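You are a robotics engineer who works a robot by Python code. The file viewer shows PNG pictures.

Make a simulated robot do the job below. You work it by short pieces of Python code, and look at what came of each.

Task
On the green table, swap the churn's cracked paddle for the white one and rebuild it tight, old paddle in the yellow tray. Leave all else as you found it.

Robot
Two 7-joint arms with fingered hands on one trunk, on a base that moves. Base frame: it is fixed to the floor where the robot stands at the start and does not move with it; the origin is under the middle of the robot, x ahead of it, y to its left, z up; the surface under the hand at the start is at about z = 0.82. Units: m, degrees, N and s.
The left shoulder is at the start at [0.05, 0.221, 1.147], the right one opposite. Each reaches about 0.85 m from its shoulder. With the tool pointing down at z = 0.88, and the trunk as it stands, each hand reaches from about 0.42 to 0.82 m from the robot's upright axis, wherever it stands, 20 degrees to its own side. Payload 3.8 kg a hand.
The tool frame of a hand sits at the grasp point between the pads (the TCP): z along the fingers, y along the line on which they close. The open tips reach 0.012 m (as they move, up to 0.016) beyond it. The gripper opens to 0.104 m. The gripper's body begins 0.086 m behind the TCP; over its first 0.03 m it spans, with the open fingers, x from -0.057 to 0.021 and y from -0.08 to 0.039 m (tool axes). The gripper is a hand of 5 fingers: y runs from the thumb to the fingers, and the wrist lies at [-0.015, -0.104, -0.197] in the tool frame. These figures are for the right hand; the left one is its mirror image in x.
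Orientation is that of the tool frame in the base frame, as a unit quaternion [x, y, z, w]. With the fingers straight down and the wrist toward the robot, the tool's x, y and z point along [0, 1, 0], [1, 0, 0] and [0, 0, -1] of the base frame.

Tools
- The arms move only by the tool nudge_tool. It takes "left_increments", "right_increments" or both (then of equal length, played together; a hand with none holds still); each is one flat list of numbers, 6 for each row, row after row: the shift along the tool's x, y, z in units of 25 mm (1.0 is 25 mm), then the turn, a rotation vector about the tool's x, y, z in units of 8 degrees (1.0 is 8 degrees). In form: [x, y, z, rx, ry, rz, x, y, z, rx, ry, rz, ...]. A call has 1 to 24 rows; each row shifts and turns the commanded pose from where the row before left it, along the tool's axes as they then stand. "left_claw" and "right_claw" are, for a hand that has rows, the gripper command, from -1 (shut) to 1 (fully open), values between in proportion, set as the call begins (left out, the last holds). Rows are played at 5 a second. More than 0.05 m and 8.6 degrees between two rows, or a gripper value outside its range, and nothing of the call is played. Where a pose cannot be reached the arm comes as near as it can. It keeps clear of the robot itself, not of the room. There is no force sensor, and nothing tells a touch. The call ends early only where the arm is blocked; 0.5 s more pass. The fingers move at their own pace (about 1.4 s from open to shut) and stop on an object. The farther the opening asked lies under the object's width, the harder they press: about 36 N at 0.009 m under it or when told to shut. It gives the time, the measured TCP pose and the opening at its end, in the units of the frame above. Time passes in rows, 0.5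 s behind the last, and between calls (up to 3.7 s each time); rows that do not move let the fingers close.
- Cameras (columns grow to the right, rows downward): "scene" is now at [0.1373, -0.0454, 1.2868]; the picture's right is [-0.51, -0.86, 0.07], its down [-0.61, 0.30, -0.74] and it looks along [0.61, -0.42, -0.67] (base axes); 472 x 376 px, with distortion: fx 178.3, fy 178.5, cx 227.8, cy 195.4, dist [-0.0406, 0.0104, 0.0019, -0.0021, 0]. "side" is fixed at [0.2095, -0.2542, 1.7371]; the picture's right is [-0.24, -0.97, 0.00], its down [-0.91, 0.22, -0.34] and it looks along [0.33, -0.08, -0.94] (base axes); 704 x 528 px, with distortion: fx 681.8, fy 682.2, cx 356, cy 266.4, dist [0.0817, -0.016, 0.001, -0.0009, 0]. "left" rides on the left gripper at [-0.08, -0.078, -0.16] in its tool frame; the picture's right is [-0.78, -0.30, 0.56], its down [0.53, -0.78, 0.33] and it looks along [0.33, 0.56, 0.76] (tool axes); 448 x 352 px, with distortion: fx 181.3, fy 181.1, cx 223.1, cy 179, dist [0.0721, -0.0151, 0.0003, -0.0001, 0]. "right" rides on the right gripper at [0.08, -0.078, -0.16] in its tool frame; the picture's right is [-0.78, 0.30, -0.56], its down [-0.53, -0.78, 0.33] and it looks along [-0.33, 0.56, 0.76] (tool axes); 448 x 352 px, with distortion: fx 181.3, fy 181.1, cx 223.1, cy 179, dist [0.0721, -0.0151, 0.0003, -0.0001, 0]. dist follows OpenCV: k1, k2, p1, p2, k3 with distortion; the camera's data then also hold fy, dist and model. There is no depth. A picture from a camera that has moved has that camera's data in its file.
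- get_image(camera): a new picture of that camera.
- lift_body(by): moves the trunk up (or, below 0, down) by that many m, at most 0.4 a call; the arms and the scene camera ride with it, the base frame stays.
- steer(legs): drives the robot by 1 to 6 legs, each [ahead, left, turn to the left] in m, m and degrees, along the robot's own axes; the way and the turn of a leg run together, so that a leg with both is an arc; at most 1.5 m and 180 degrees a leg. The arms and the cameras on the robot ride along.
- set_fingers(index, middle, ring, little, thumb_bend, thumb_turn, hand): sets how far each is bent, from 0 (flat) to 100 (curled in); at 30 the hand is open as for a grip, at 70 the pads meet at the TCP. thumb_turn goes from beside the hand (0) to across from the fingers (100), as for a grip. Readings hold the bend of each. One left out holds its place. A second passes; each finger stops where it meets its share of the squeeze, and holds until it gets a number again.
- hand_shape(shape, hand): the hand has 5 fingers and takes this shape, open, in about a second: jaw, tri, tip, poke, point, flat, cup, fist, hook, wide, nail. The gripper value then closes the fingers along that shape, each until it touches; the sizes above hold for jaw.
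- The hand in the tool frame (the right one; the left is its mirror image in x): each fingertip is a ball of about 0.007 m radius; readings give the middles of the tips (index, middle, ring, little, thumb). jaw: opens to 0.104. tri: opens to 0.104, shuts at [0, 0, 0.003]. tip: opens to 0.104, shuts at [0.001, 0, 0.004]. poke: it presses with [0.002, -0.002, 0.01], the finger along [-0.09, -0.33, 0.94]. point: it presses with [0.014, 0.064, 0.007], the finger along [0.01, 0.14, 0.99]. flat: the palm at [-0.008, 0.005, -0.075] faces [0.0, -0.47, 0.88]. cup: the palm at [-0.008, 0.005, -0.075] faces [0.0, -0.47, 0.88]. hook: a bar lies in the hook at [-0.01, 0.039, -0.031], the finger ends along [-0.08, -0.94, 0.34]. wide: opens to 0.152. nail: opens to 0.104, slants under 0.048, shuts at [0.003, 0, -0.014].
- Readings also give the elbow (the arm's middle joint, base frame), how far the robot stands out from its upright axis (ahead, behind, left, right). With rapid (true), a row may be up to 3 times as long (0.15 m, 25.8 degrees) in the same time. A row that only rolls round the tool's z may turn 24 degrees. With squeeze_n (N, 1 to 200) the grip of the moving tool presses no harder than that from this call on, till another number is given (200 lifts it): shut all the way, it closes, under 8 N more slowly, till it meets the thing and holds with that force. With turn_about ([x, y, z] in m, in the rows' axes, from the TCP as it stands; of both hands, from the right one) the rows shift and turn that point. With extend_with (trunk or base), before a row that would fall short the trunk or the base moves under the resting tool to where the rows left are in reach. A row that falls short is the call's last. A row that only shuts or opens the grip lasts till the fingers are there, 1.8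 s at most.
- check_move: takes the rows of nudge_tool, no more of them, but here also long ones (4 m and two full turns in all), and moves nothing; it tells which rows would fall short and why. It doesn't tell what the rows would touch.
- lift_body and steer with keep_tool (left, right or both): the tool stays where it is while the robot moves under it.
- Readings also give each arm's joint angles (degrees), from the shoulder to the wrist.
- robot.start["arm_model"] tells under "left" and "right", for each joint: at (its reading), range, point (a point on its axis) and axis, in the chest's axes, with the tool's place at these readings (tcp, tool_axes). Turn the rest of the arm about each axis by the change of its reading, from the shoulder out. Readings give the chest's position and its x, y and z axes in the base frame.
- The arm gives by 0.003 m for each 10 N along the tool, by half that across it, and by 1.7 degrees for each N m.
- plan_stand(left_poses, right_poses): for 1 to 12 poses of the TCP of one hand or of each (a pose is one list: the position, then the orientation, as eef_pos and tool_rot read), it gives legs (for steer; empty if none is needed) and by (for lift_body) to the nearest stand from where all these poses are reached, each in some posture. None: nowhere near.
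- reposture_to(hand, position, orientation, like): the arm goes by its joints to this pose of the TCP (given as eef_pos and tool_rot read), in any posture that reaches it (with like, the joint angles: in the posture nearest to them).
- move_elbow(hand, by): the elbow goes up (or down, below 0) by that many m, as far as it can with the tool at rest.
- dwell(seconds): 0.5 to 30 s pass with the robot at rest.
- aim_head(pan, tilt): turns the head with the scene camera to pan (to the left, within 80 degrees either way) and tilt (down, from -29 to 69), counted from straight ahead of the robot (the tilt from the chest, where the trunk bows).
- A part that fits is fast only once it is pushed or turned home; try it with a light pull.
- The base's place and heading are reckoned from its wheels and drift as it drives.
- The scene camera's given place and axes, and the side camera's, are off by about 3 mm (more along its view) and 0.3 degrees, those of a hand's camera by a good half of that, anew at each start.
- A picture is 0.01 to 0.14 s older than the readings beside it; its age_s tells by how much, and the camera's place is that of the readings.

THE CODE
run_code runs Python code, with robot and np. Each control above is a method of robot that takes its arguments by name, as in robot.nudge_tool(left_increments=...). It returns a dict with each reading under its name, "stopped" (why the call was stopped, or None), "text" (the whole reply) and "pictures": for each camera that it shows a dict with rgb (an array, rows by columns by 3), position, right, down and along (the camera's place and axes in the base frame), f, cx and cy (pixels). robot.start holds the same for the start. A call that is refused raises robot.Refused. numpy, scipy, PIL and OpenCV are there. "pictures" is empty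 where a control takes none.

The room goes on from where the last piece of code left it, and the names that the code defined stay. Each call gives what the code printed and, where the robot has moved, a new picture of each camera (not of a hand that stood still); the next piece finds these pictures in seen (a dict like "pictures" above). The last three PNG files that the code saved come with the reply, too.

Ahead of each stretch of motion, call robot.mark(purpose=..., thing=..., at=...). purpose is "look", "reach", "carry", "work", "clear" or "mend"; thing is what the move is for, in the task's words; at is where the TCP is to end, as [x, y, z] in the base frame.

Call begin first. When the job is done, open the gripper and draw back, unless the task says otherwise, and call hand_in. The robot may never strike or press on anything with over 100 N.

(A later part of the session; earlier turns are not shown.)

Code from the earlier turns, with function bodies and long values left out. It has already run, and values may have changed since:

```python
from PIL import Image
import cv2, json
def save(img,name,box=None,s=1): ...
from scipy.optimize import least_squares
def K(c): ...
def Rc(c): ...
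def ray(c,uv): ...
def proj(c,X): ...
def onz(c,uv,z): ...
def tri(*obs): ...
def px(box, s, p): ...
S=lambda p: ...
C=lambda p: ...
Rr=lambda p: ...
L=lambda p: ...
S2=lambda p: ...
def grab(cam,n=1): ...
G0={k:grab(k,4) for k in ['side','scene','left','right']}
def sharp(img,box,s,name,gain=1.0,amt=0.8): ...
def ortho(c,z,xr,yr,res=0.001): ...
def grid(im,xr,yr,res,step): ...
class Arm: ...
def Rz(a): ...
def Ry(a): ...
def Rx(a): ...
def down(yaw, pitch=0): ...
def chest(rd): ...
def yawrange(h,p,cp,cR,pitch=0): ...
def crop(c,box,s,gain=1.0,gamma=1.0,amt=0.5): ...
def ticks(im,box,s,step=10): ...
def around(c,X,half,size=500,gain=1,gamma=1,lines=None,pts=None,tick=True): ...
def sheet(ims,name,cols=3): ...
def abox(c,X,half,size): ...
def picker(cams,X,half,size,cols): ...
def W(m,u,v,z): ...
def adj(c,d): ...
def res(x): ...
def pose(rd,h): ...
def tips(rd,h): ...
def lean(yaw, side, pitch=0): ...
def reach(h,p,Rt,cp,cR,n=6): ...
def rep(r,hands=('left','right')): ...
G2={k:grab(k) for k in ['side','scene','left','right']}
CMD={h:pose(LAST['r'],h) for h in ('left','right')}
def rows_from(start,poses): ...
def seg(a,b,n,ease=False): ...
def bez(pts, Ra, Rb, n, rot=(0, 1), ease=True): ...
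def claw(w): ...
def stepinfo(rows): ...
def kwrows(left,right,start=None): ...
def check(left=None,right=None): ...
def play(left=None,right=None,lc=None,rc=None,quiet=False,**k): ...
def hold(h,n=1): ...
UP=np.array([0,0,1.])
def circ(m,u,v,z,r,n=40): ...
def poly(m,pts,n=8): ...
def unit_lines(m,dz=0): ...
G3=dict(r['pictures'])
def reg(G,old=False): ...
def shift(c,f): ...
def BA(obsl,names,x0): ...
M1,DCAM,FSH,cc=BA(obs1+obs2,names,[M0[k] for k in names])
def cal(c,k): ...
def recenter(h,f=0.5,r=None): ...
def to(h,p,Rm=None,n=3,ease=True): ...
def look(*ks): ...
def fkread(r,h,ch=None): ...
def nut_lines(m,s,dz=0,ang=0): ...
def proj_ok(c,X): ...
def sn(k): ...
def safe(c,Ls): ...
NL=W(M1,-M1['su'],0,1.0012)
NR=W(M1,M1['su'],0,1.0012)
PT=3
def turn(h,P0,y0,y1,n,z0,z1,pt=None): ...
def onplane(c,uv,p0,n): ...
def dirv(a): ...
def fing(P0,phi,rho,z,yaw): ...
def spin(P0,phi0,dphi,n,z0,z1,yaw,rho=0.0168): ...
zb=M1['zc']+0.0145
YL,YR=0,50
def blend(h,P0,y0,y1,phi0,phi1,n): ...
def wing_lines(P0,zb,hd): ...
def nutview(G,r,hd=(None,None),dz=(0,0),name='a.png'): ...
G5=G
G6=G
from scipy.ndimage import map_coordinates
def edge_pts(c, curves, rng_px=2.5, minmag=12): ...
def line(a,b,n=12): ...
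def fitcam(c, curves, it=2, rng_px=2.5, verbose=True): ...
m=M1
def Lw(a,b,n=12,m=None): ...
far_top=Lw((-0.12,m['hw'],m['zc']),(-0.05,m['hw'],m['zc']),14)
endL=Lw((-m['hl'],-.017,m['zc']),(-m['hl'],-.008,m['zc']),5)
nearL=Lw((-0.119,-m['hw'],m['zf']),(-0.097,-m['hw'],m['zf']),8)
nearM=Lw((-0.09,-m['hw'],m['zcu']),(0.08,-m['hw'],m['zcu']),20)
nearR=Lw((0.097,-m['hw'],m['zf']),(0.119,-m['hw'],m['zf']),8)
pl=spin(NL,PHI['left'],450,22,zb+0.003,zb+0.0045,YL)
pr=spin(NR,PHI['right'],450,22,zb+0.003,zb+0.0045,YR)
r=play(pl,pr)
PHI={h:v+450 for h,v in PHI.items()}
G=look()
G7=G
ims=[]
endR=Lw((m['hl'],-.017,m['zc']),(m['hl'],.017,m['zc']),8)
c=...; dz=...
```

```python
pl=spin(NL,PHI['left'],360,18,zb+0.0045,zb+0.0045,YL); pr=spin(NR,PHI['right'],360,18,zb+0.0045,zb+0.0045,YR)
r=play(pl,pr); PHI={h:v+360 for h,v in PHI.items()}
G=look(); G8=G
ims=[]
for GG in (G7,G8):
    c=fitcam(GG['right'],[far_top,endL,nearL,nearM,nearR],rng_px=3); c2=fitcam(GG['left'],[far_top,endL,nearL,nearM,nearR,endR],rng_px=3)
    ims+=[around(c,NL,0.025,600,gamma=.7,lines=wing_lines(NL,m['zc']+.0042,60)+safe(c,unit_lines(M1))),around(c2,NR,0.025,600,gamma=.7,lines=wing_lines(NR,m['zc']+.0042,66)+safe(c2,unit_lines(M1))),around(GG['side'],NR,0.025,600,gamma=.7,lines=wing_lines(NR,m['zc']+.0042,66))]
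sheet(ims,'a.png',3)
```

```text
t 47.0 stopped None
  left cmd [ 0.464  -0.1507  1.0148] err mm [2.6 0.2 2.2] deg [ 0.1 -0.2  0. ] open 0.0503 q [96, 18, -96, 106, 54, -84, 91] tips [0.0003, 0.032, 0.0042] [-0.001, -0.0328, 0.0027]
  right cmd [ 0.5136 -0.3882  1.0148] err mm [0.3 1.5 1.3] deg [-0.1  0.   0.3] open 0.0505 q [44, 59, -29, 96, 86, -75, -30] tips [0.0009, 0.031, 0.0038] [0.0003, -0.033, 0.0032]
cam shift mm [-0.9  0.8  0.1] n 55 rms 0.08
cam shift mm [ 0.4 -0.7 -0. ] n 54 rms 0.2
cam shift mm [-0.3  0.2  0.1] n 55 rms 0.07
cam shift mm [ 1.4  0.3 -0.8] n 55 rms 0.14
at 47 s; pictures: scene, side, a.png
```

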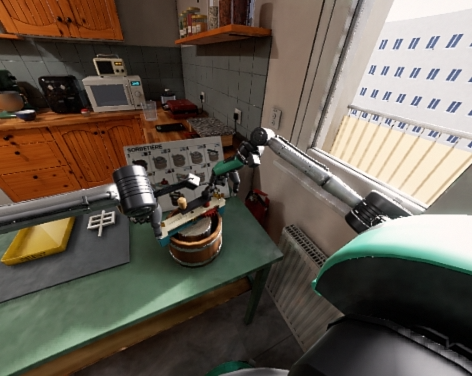

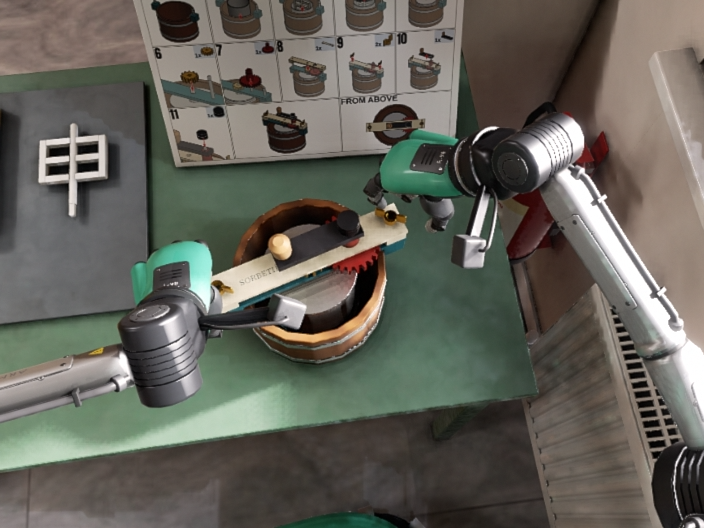

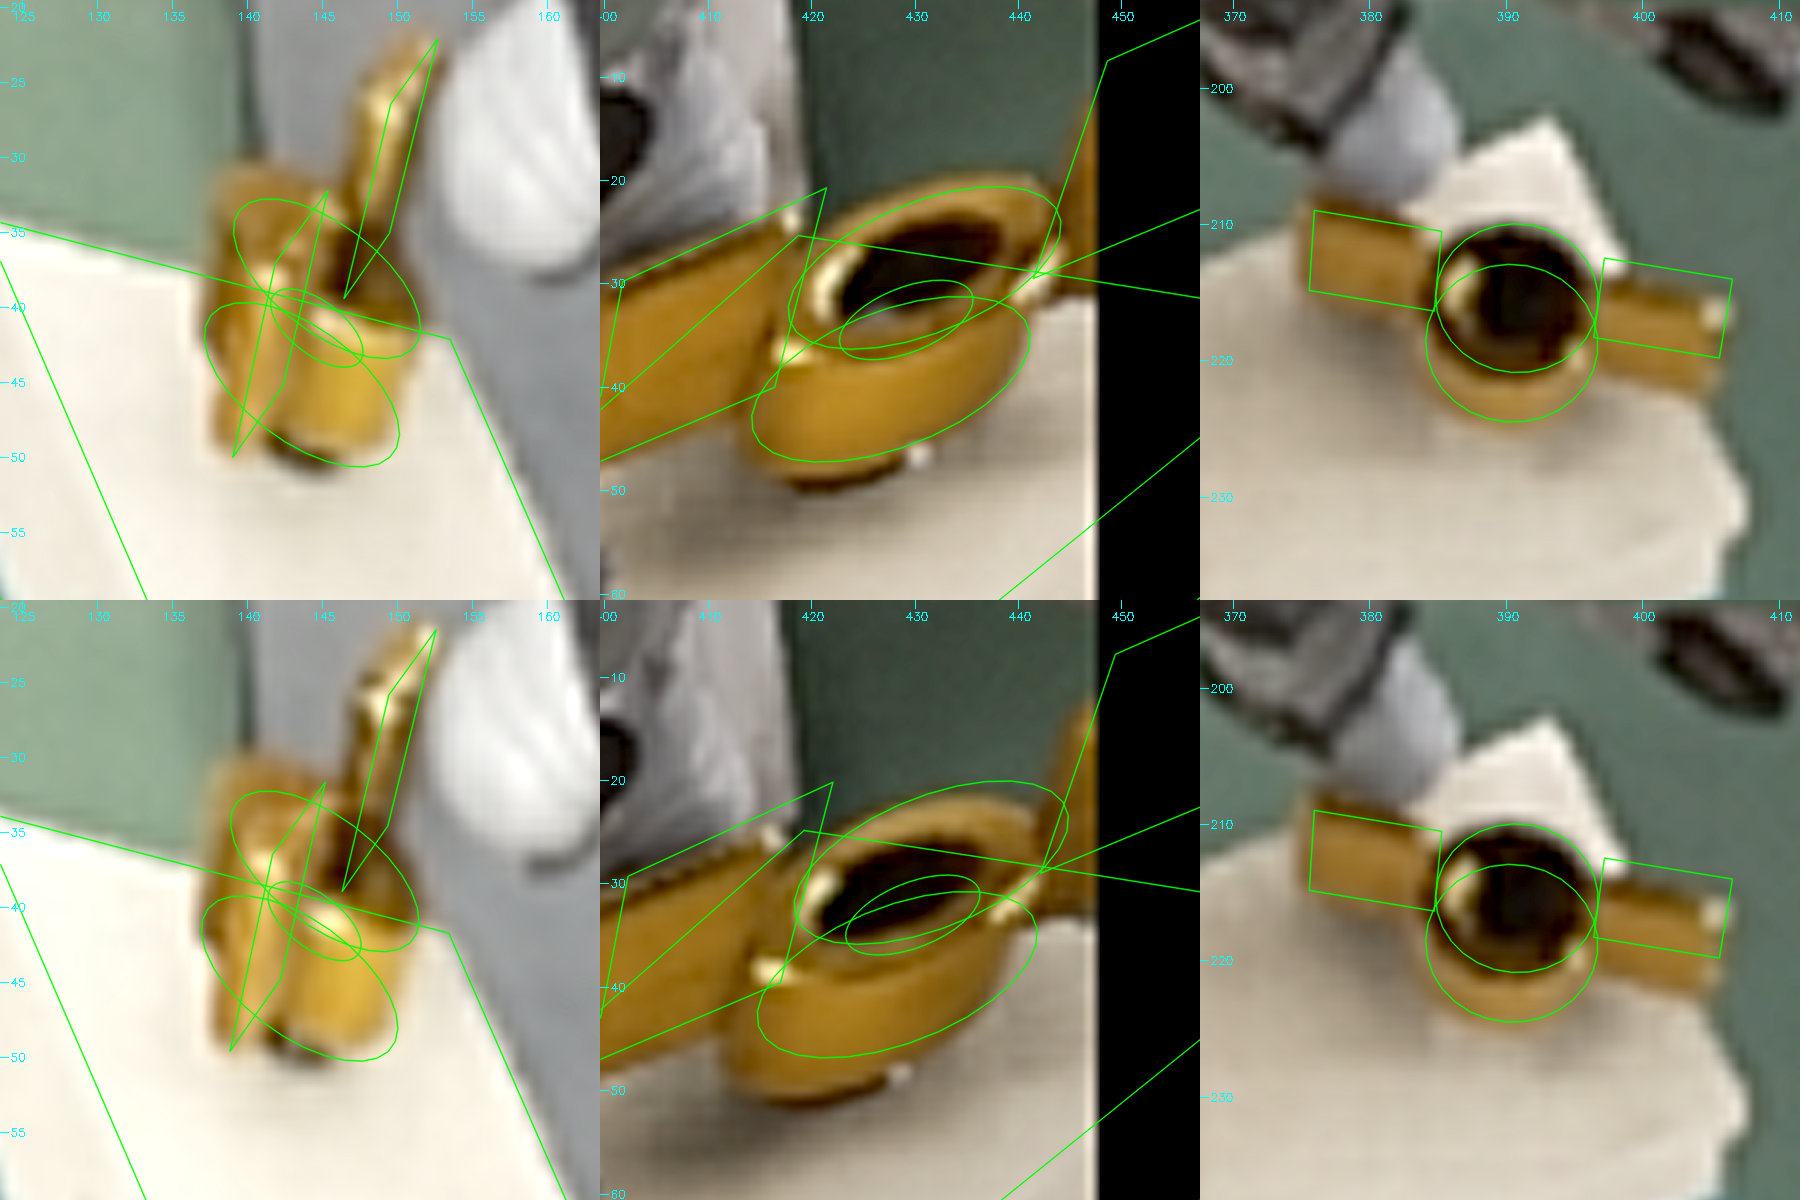

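```python
robot.mark(purpose='reach',thing="the two loose wing nuts",at=[NL[0],NL[1],1.006])
CMD['left']=(CMD['left'][0]+[0.001,0.0002,0.001],CMD['left'][1]); CMD['right']=(CMD['right'][0]+[0,0,0.001],CMD['right'][1])
PL=np.r_[NL[:2],1.0062]; PR=np.r_[NR[:2],1.011]
pl=to('left',PL,down(-15,PT),5)
pr=[fing(NR,32,0.025,1.009,53),fing(NR,42,0.031,1.008,57),fing(NR,55,0.0325,1.007,62),(PR,down(67,PT/2)),(PR,down(68,PT))]
r=play(pl,pr)
G=look()
cL=fitcam(G['left'],[far_top,endL,nearL,nearM,nearR]); cR_=fitcam(G['right'],[far_top,endL,nearL,nearM,nearR])
sheet([around(cL,NL,0.045,700,gamma=.7,lines=wing_lines(NL,m['zc']+.0042,60)+safe(cL,unit_lines(M1)),pts=[r['left_eef_pos']]),around(cR_,NR,0.045,700,gamma=.7,lines=wing_lines(NR,m['zc']+.0042,68)+safe(cR_,unit_lines(M1)),pts=[r['right_eef_pos']])],'a.png',2)
```

```text
t 48.4 stopped None
  left cmd [ 0.482  -0.1591  1.0062] err mm [0.6 0.5 0.1] deg [-0.2 -0.  -0. ] open 0.0503 q [96, 22, -98, 105, 51, -70, 78] tips [0.0003, 0.032, 0.0042] [-0.001, -0.0328, 0.0027]
  right cmd [ 0.52   -0.3717  1.011 ] err mm [ 0.5  1.1 -0.1] deg [-0.3 -0.1 -0. ] open 0.0505 q [48, 53, -30, 87, 93, -82, -50] tips [0.0009, 0.031, 0.0038] [0.0003, -0.033, 0.0032]
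cam shift mm [ 0.8  0.6 -0.4] n 55 rms 0.13
cam shift mm [-0.7  0.4 -0. ] n 53 rms 0.14
at 48 s; pictures: scene, right, left, side, a.png
```

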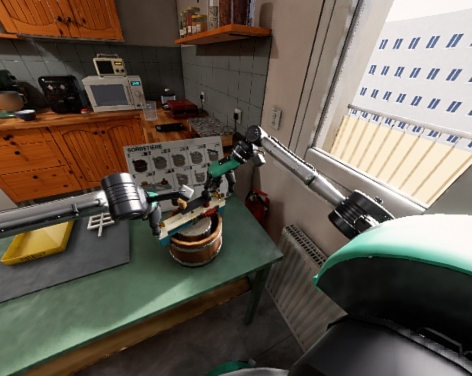

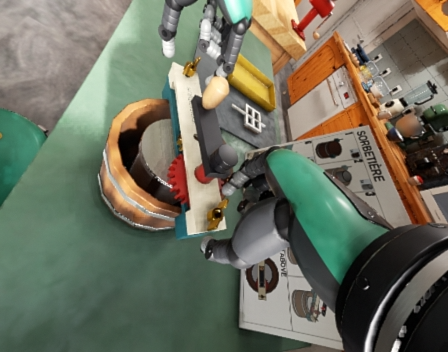

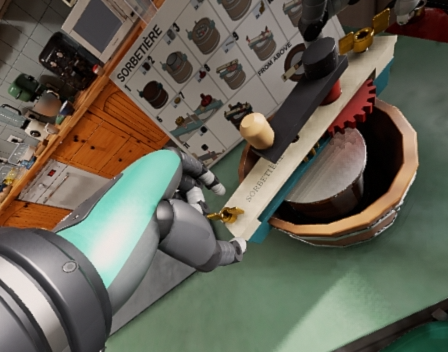

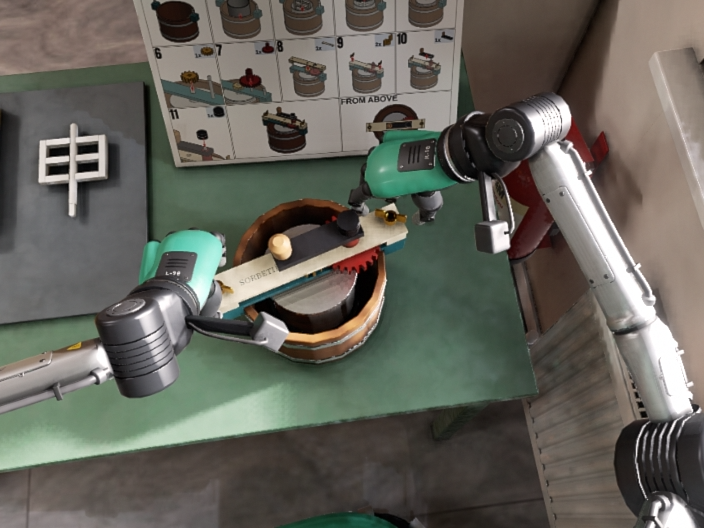

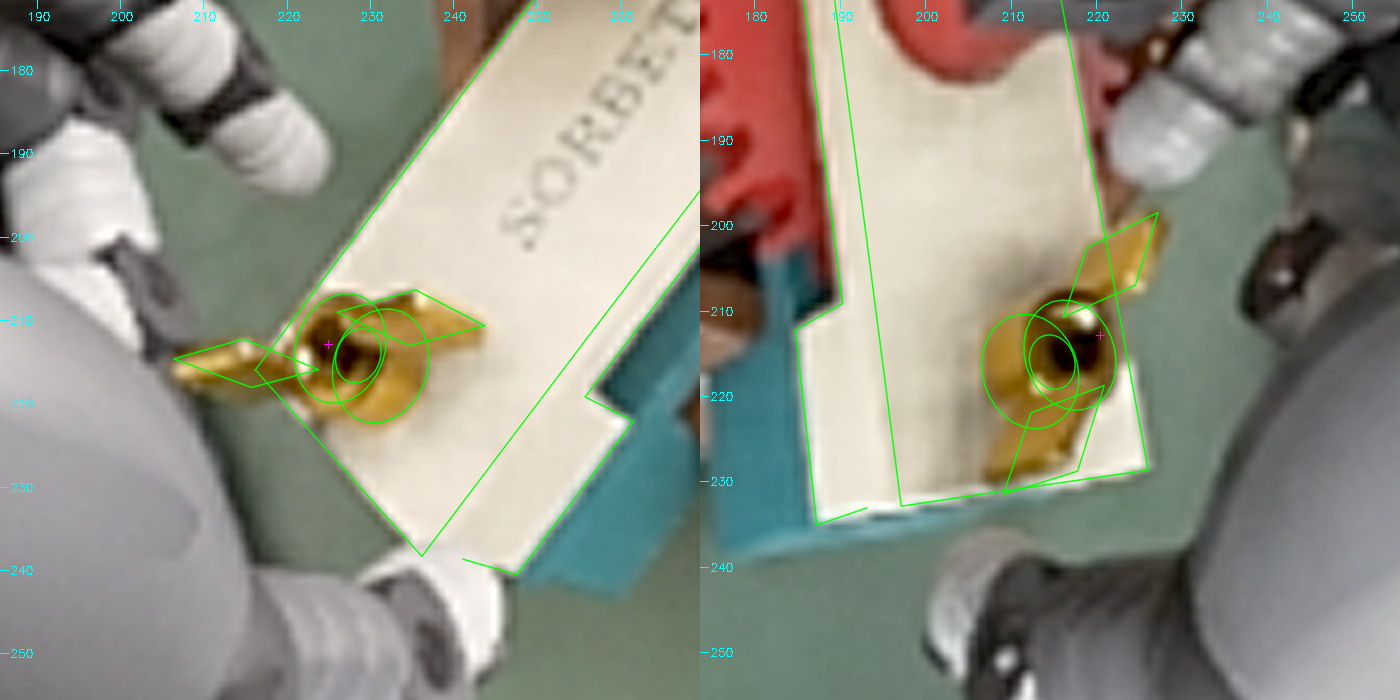

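```python
r=play(to('left',PL+[-0.0005,-0.0005,0],None,1),to('right',PR+[0,-0.0007,0],down(62,PT),1),lc=claw(0.044),rc=claw(0.046))
r=play(hold('left'),hold('right'),lc=-1,rc=-1,squeeze_n=7)
GRIPN={h:CMD[h] for h in CMD}
G=look('left','right'); GN0=G
sheet([around(G['left'],NL,0.04,700,gamma=.7),around(G['right'],NR,0.04,700,gamma=.7)],'a.png',2)
```

```text
t 49.2 stopped None
  left cmd [ 0.4815 -0.1596  1.0062] err mm [ 0.   1.1 -0.1] deg [-0.3  0.  -0.1] open 0.0447 q [96, 22, -98, 106, 51, -71, 78] tips [0.0004, 0.0296, 0.0041] [0.0003, -0.0302, 0.0035]
  right cmd [ 0.52   -0.3724  1.011 ] err mm [ 0.2  0.2 -0.6] deg [ 0.1 -0.3  0.1] open 0.0443 q [47, 56, -30, 90, 92, -77, -44] tips [0.0004, 0.0275, 0.0037] [0.0011, -0.0289, 0.0034]
t 52.4 stopped None
  left cmd [ 0.4815 -0.1596  1.0062] err mm [ 0.1 -0.9 -0.1] deg [-0.3  0.  -0.1] open 0.0117 q [96, 22, -98, 106, 51, -71, 78] tips [-0.001, 0.0127, 0.0036] [0.0, -0.0132, 0.0034]
  right cmd [ 0.52   -0.3724  1.011 ] err mm [-0.5  0.8 -0.1] deg [ 0.  -0.1  0.1] open 0.0347 q [47, 56, -30, 90, 92, -77, -44] tips [-0.0002, 0.0232, 0.0041] [0.0002, -0.0248, 0.0029]
at 52 s; pictures: scene, right, left, side, a.png
```

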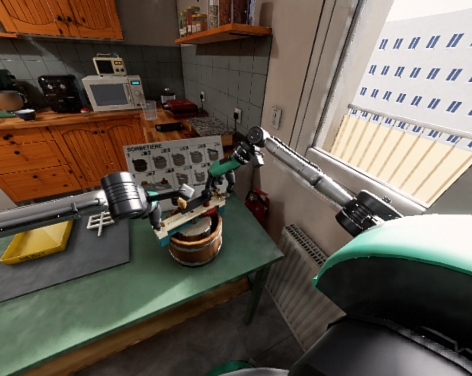

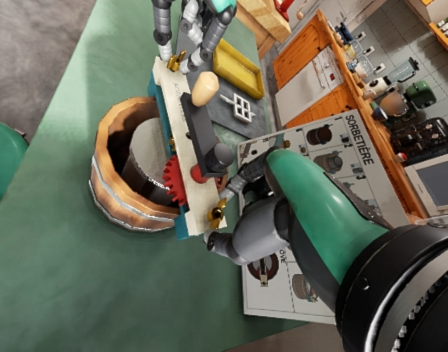

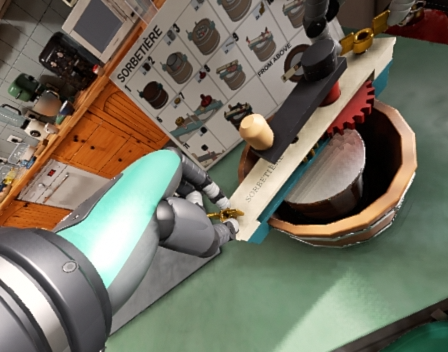

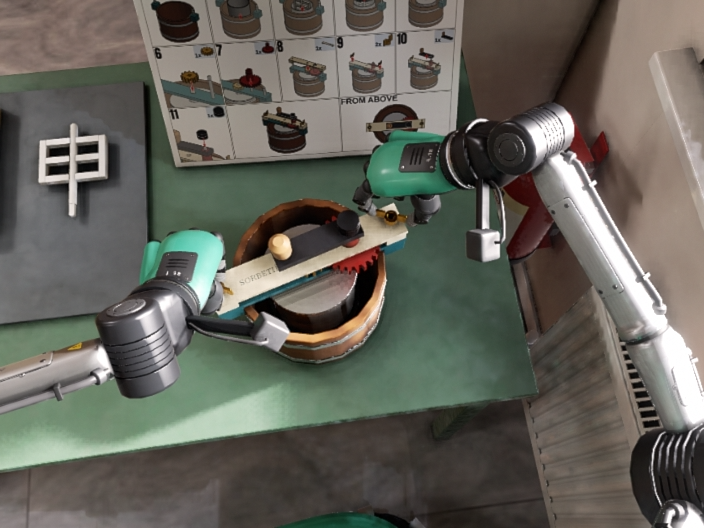

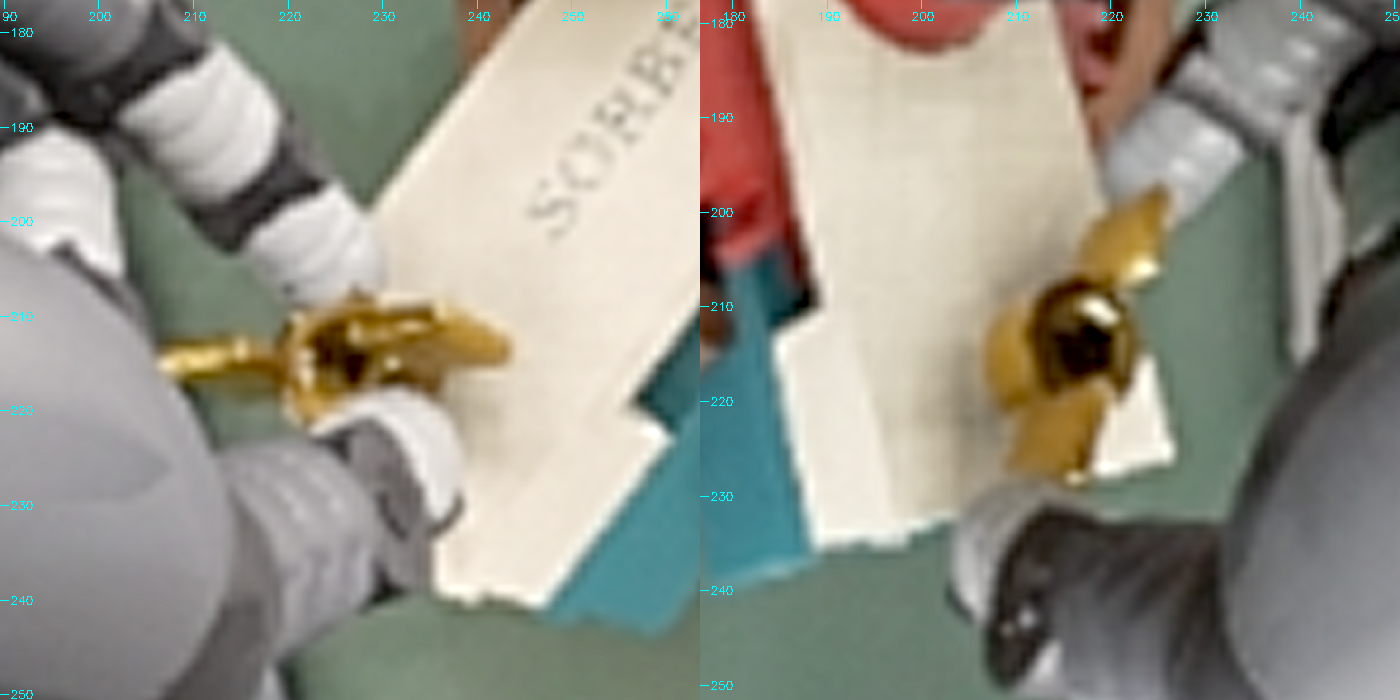

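```python
robot.mark(purpose='carry',thing="the two wing nuts (lift off the studs)",at=(CMD['left'][0]+UP*.006).round(4).tolist())
r=play(to('left',CMD['left'][0]+UP*.006,None,4,False),to('right',CMD['right'][0]+UP*.006,None,4,False))
G=look()
sheet([around(G['left'],NL,0.04,600,gamma=.7),around(G['right'],NR,0.04,600,gamma=.7),around(G['side'],(NL+NR)/2,0.15,600,lines=unit_lines(M1)),around(G['right'],NL,0.04,600,gamma=.7),around(G['left'],NR,0.04,600,gamma=.7)],'a.png',3)
```

```text
t 53.7 stopped None
  left cmd [ 0.4815 -0.1596  1.0122] err mm [-0.1 -0.1 -0.2] deg [-0.3  0.  -0.1] open 0.0111 q [96, 22, -97, 106, 52, -71, 78] tips [-0.0013, 0.0115, 0.0036] [0.0001, -0.0141, 0.0033]
  right cmd [ 0.52   -0.3724  1.017 ] err mm [-1.4  0.9 -1.1] deg [ 0.  -0.1  0.1] open 0.0346 q [47, 56, -30, 90, 92, -78, -43] tips [-0.0002, 0.0232, 0.0041] [0.0002, -0.0248, 0.0029]
at 54 s; pictures: scene, right, left, side, a.png
```

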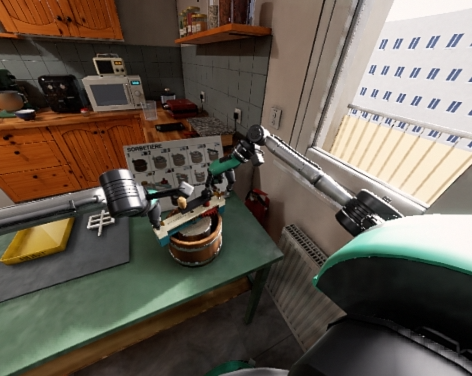

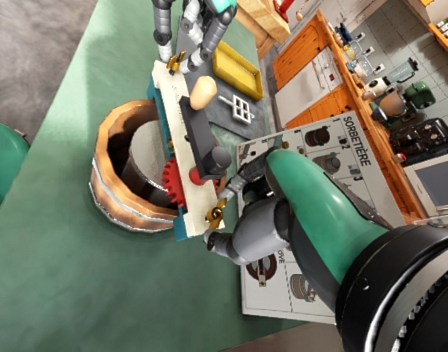

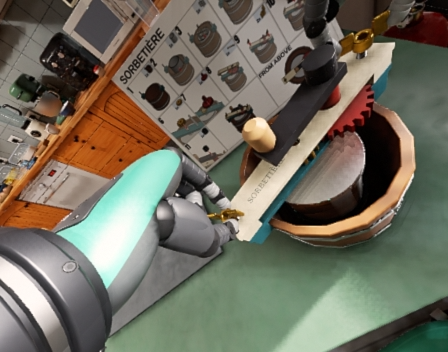

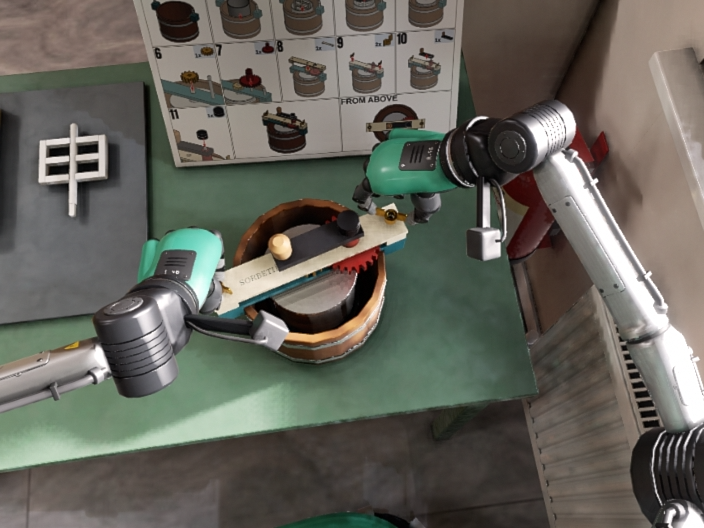

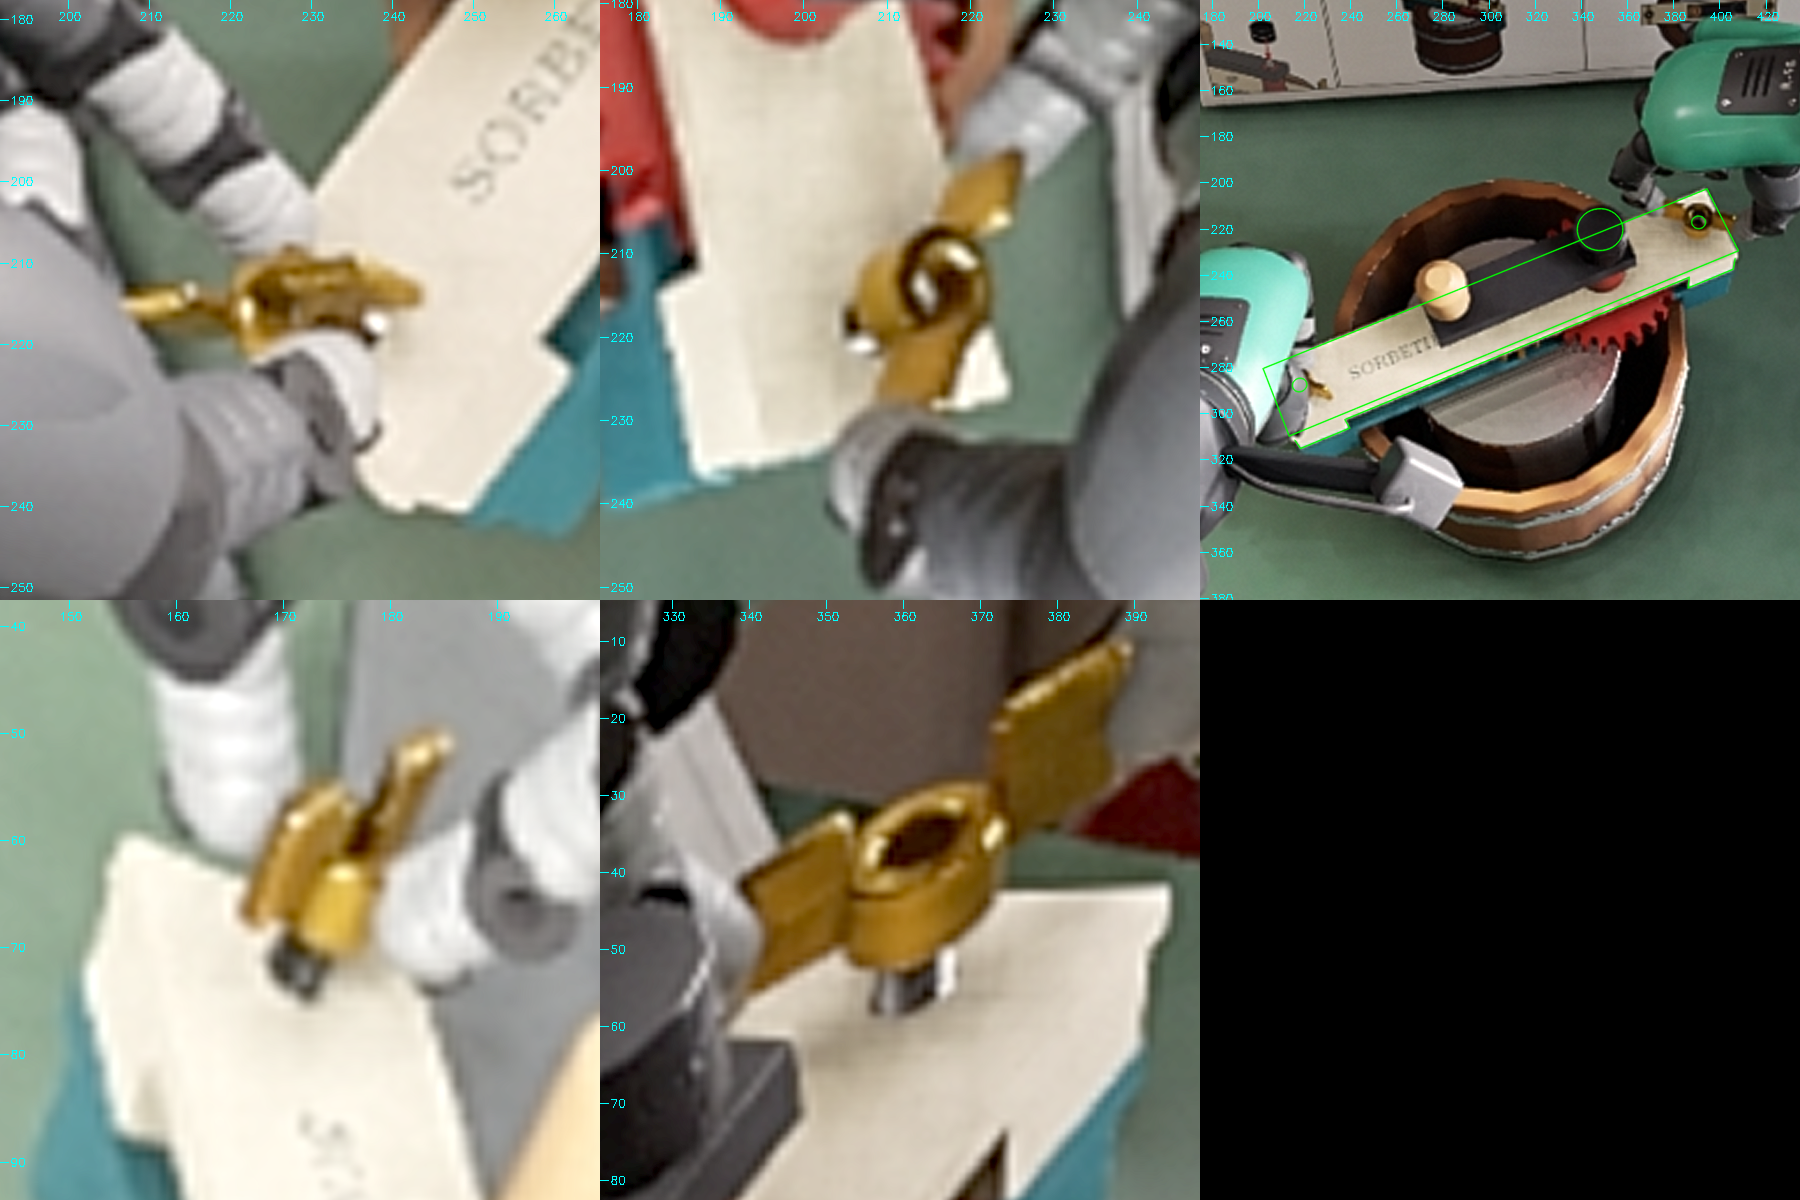

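```python
GN1=G
V={'s0':cal(G0['side'],'side'),'l2':cal(G2['left'],'left'),'l3':cal(G3['left'],'left'),'r2':cal(G2['right'],'right'),'r3':cal(G3['right'],'right'),'l0':shift(cal(G0['left'],'left'),FSH),'l8':G8['left'],'r8':G8['right']}
MC=np.array([0.544,-0.038,0.823]); TC=np.array([0.298,-0.524,0.82])
pm=[V[k] for k in('s0','l2','l3','l0')]; pt_=[V[k] for k in('s0','r2','r3','l3')]
sheet([around(c,MC,0.025,450,gamma=.6,pts=[MC]) for c in pm]+[around(c,TC,0.03,450,gamma=.6,pts=[TC]) for c in pt_],'a.png',4)
```

```text
at 54 s; pictures: a.png
```

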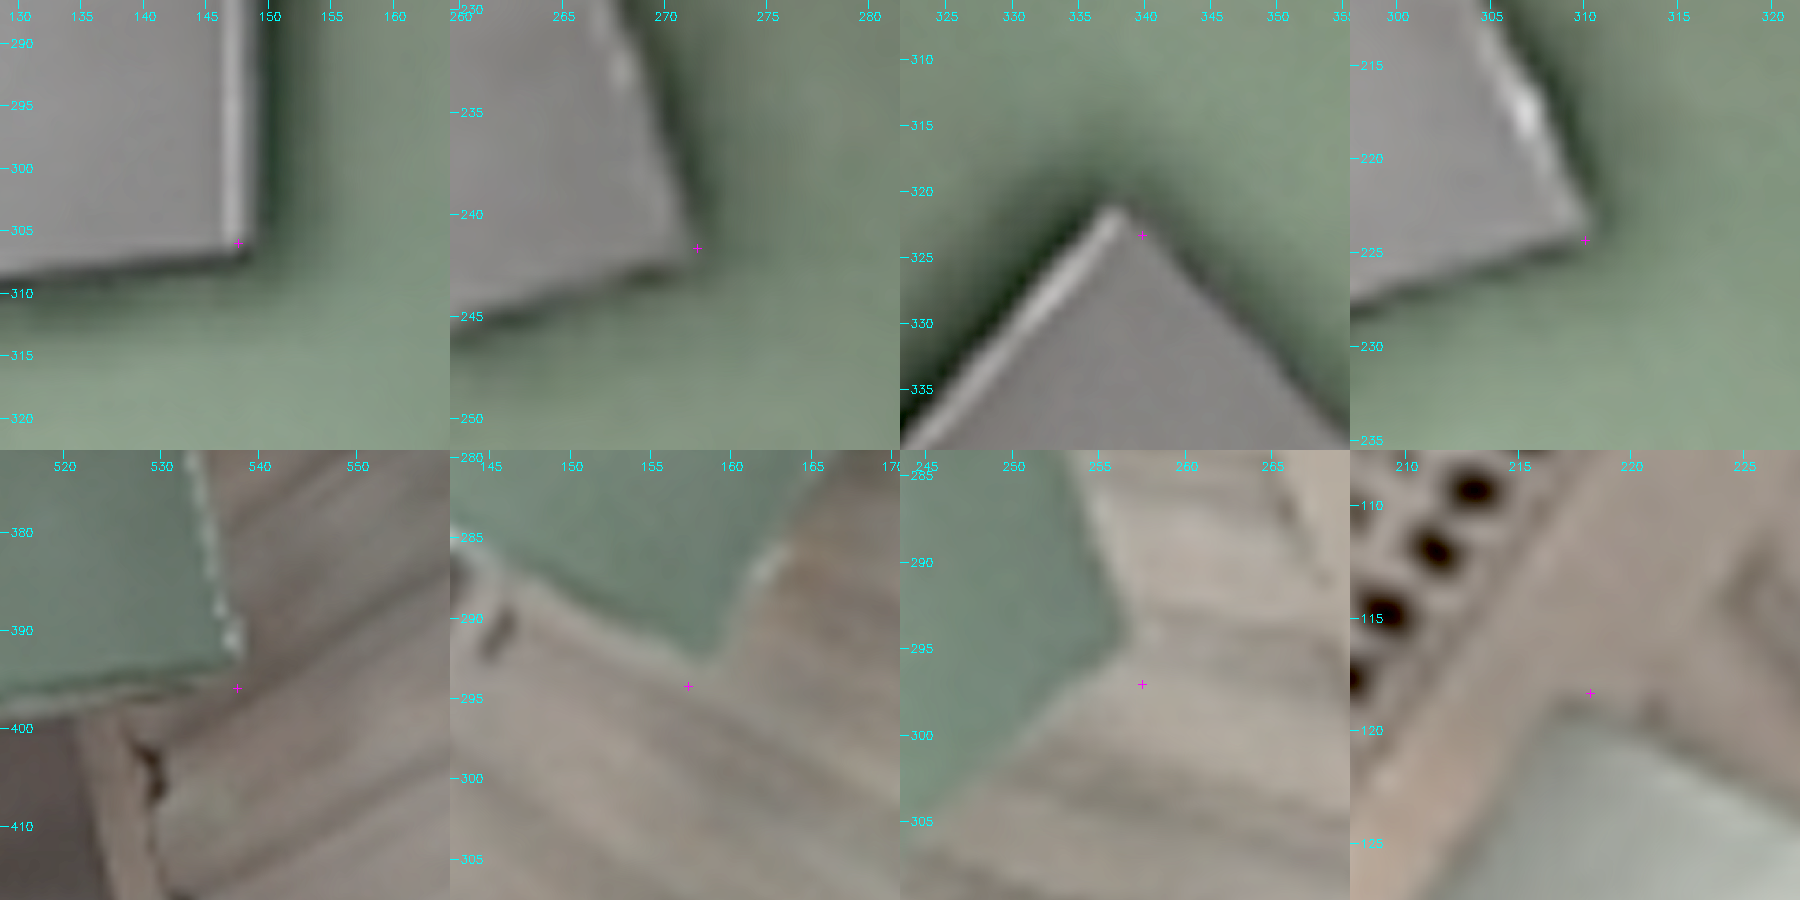

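```python
pa=picker(pm,MC,0.025,450,4); pb=picker([None]*4+pt_,TC,0.03,450,4)
print('mat',tri(pa(247,247),pa(697,259),pa(1117,203),pa(1594,231)))
print('table',tri(pb(243,668),pb(703,663),pb(1130,642),pb(1562,706)))
```

```text
mat (array([ 0.5413, -0.0407,  0.8306]), array([-0.1, -0.5,  0.4, -0.1,  0.3,  0.3,  0.7,  0.5]))
table (array([ 0.3008, -0.5262,  0.8183]), array([-0.1, -0.2,  0.5,  0.1,  0.2,  0.4,  0.7,  0.4]))
at 54 s; pictures: none, as the robot has not moved
```

```python
PARKL=np.array([0.60,0.02,0.0]); PARKR=np.array([0.42,-0.47,0.0])
a=CMD['left'][0]; b=CMD['right'][0]
pl=bez([a,a+UP*.06,PARKL+UP*1.06,PARKL+UP*0.862],CMD['left'][1],down(-30,PT),14,rot=(.2,.8))
pr=bez([b,b+UP*.05,PARKR+UP*1.09,PARKR+UP*0.855],CMD['right'][1],down(45,PT),14,rot=(.2,.8))
print({k:stepinfo(v) for k,v in kwrows(pl,pr).items()})
robot.mark(purpose='carry',thing="the two wing nuts (set them aside)",at=[0.60,0.02,0.84])
r=play(pl,pr)
G=look(); G9=G
MC=np.array([0.5413,-0.0407,0.8306]); TC=np.array([0.3008,-0.5262,0.8183])
sheet([around(G['left'],MC,0.025,600,gamma=.6,pts=[MC,MC-UP*.005,MC-UP*.01]),around(G['right'],TC,0.025,600,gamma=.6,pts=[TC,TC+UP*.005]),around(G['left'],CMD['left'][0],0.035,600,gamma=.7),around(G['right'],CMD['right'][0],0.035,600,gamma=.7)],'a.png',2)
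```

```text
{'left_increments': (14, np.float64(33.1), np.float64(1.8)), 'right_increments': (14, np.float64(34.9), np.float64(2.0))}
t 57.0 stopped None
  left cmd [0.6   0.02  0.862] err mm [ 0.9 -1.8 -0.1] deg [-0.3 -0.2  0.3] open 0.0111 q [80, 38, -101, 80, 66, -31, 26] tips [-0.0013, 0.0115, 0.0036] [-0.0006, -0.0142, 0.0037]
  right cmd [ 0.42  -0.47   0.855] err mm [-1.5  2.5 -0.6] deg [0.  0.4 0.1] open 0.0346 q [6, 84, -29, 100, 113, -35, -54] tips [-0.0002, 0.0232, 0.0041] [0.0002, -0.0248, 0.0029]
at 57 s; pictures: scene, right, left, side, a.png
```

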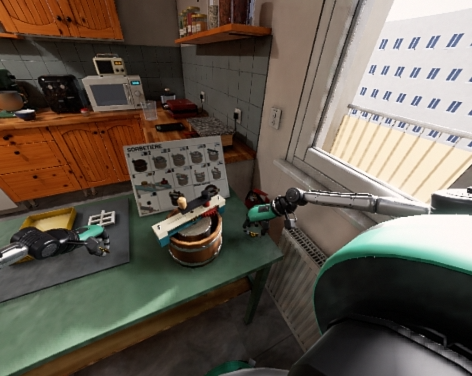

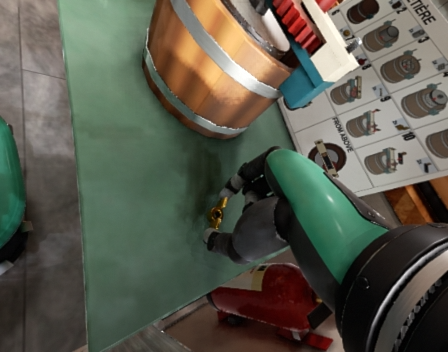

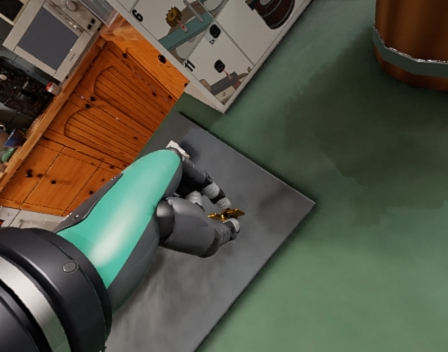

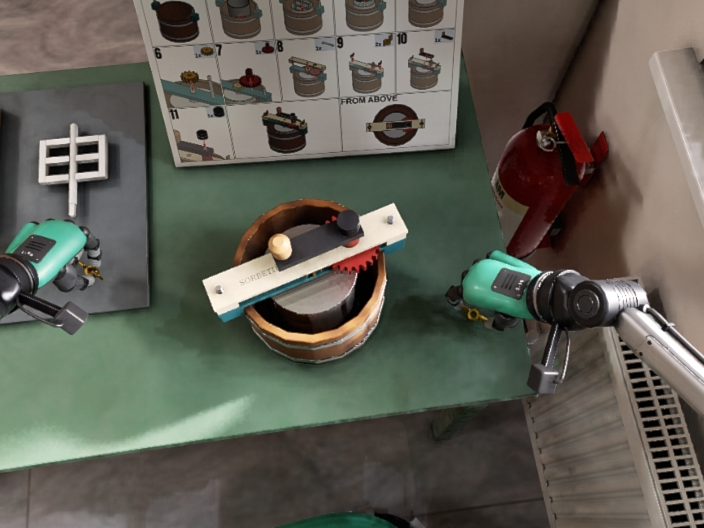

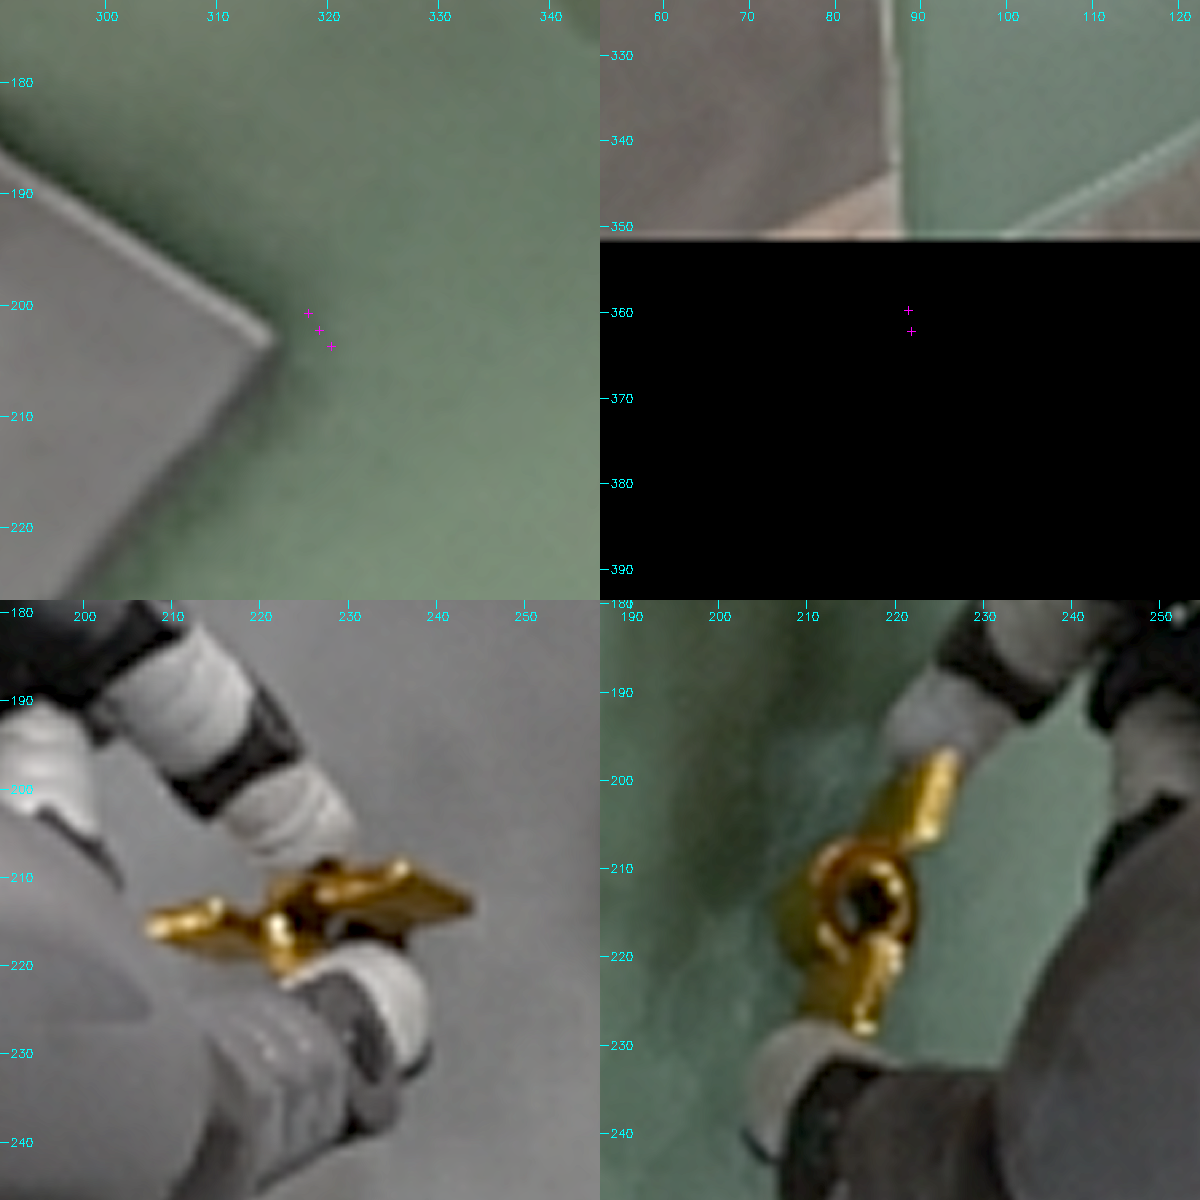

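```python
print(r['right_elbow'],r['left_elbow'],r['stands out'])
pc=picker([G['left']],MC,0.025,600,2)
print('mat',tri(pa(247,247),pa(697,259),pa(1117,203),pa(1594,231),pc(279,341)))
print('table',tri(pb(243,668),pb(703,663),pb(1130,642),pb(1562,706),(G['right'],np.array([88.4,358.0]))))
print('left nut',tri((G['side'],np.array([92.,272.])),(G['left'],np.array([225.,214.5]))))
c=G['right']
big=crop(c,(130,0,370,145),7,gamma=.8)
Image.fromarray(ticks(big,(130,0,370,145),7)).save('a.png')
Image.fromarray(around(c,W(M1,0.1,-0.01,0.96),0.05,900,gamma=.6,lines=safe(c,[Lw((0.06,-m['hw'],m['zf']),(m['fo'],-m['hw'],m['zf'])),Lw((m['fi'],-m['hw'],m['zl']),(m['fo'],-m['hw'],m['zl'])),Lw((0.06,-m['hw'],0.9555),(m['fo'],-m['hw'],0.9555))]))).save('b.png')
```

```text
[0.0535, -0.6066, 1.186] [0.2672, 0.2799, 1.1696] [0.649, 0.316, 0.451, 0.571]
mat (array([ 0.5438, -0.0395,  0.8229]), array([ 0.4, -0.4,  0.6, -0.7,  0.9,  1.3,  0.2,  0.3,  0.9, -0.4]))
table (array([ 0.301 , -0.5254,  0.8188]), array([-0.6, -0.2,  0.2, -0.1,  0.1,  0.6,  0.7,  0.4,  0.2,  0.3]))
left nut (array([0.5938, 0.0181, 0.8686]), array([-2. , -0.8,  1.6, -0.6]))
at 57 s; pictures: a.png, b.png
```

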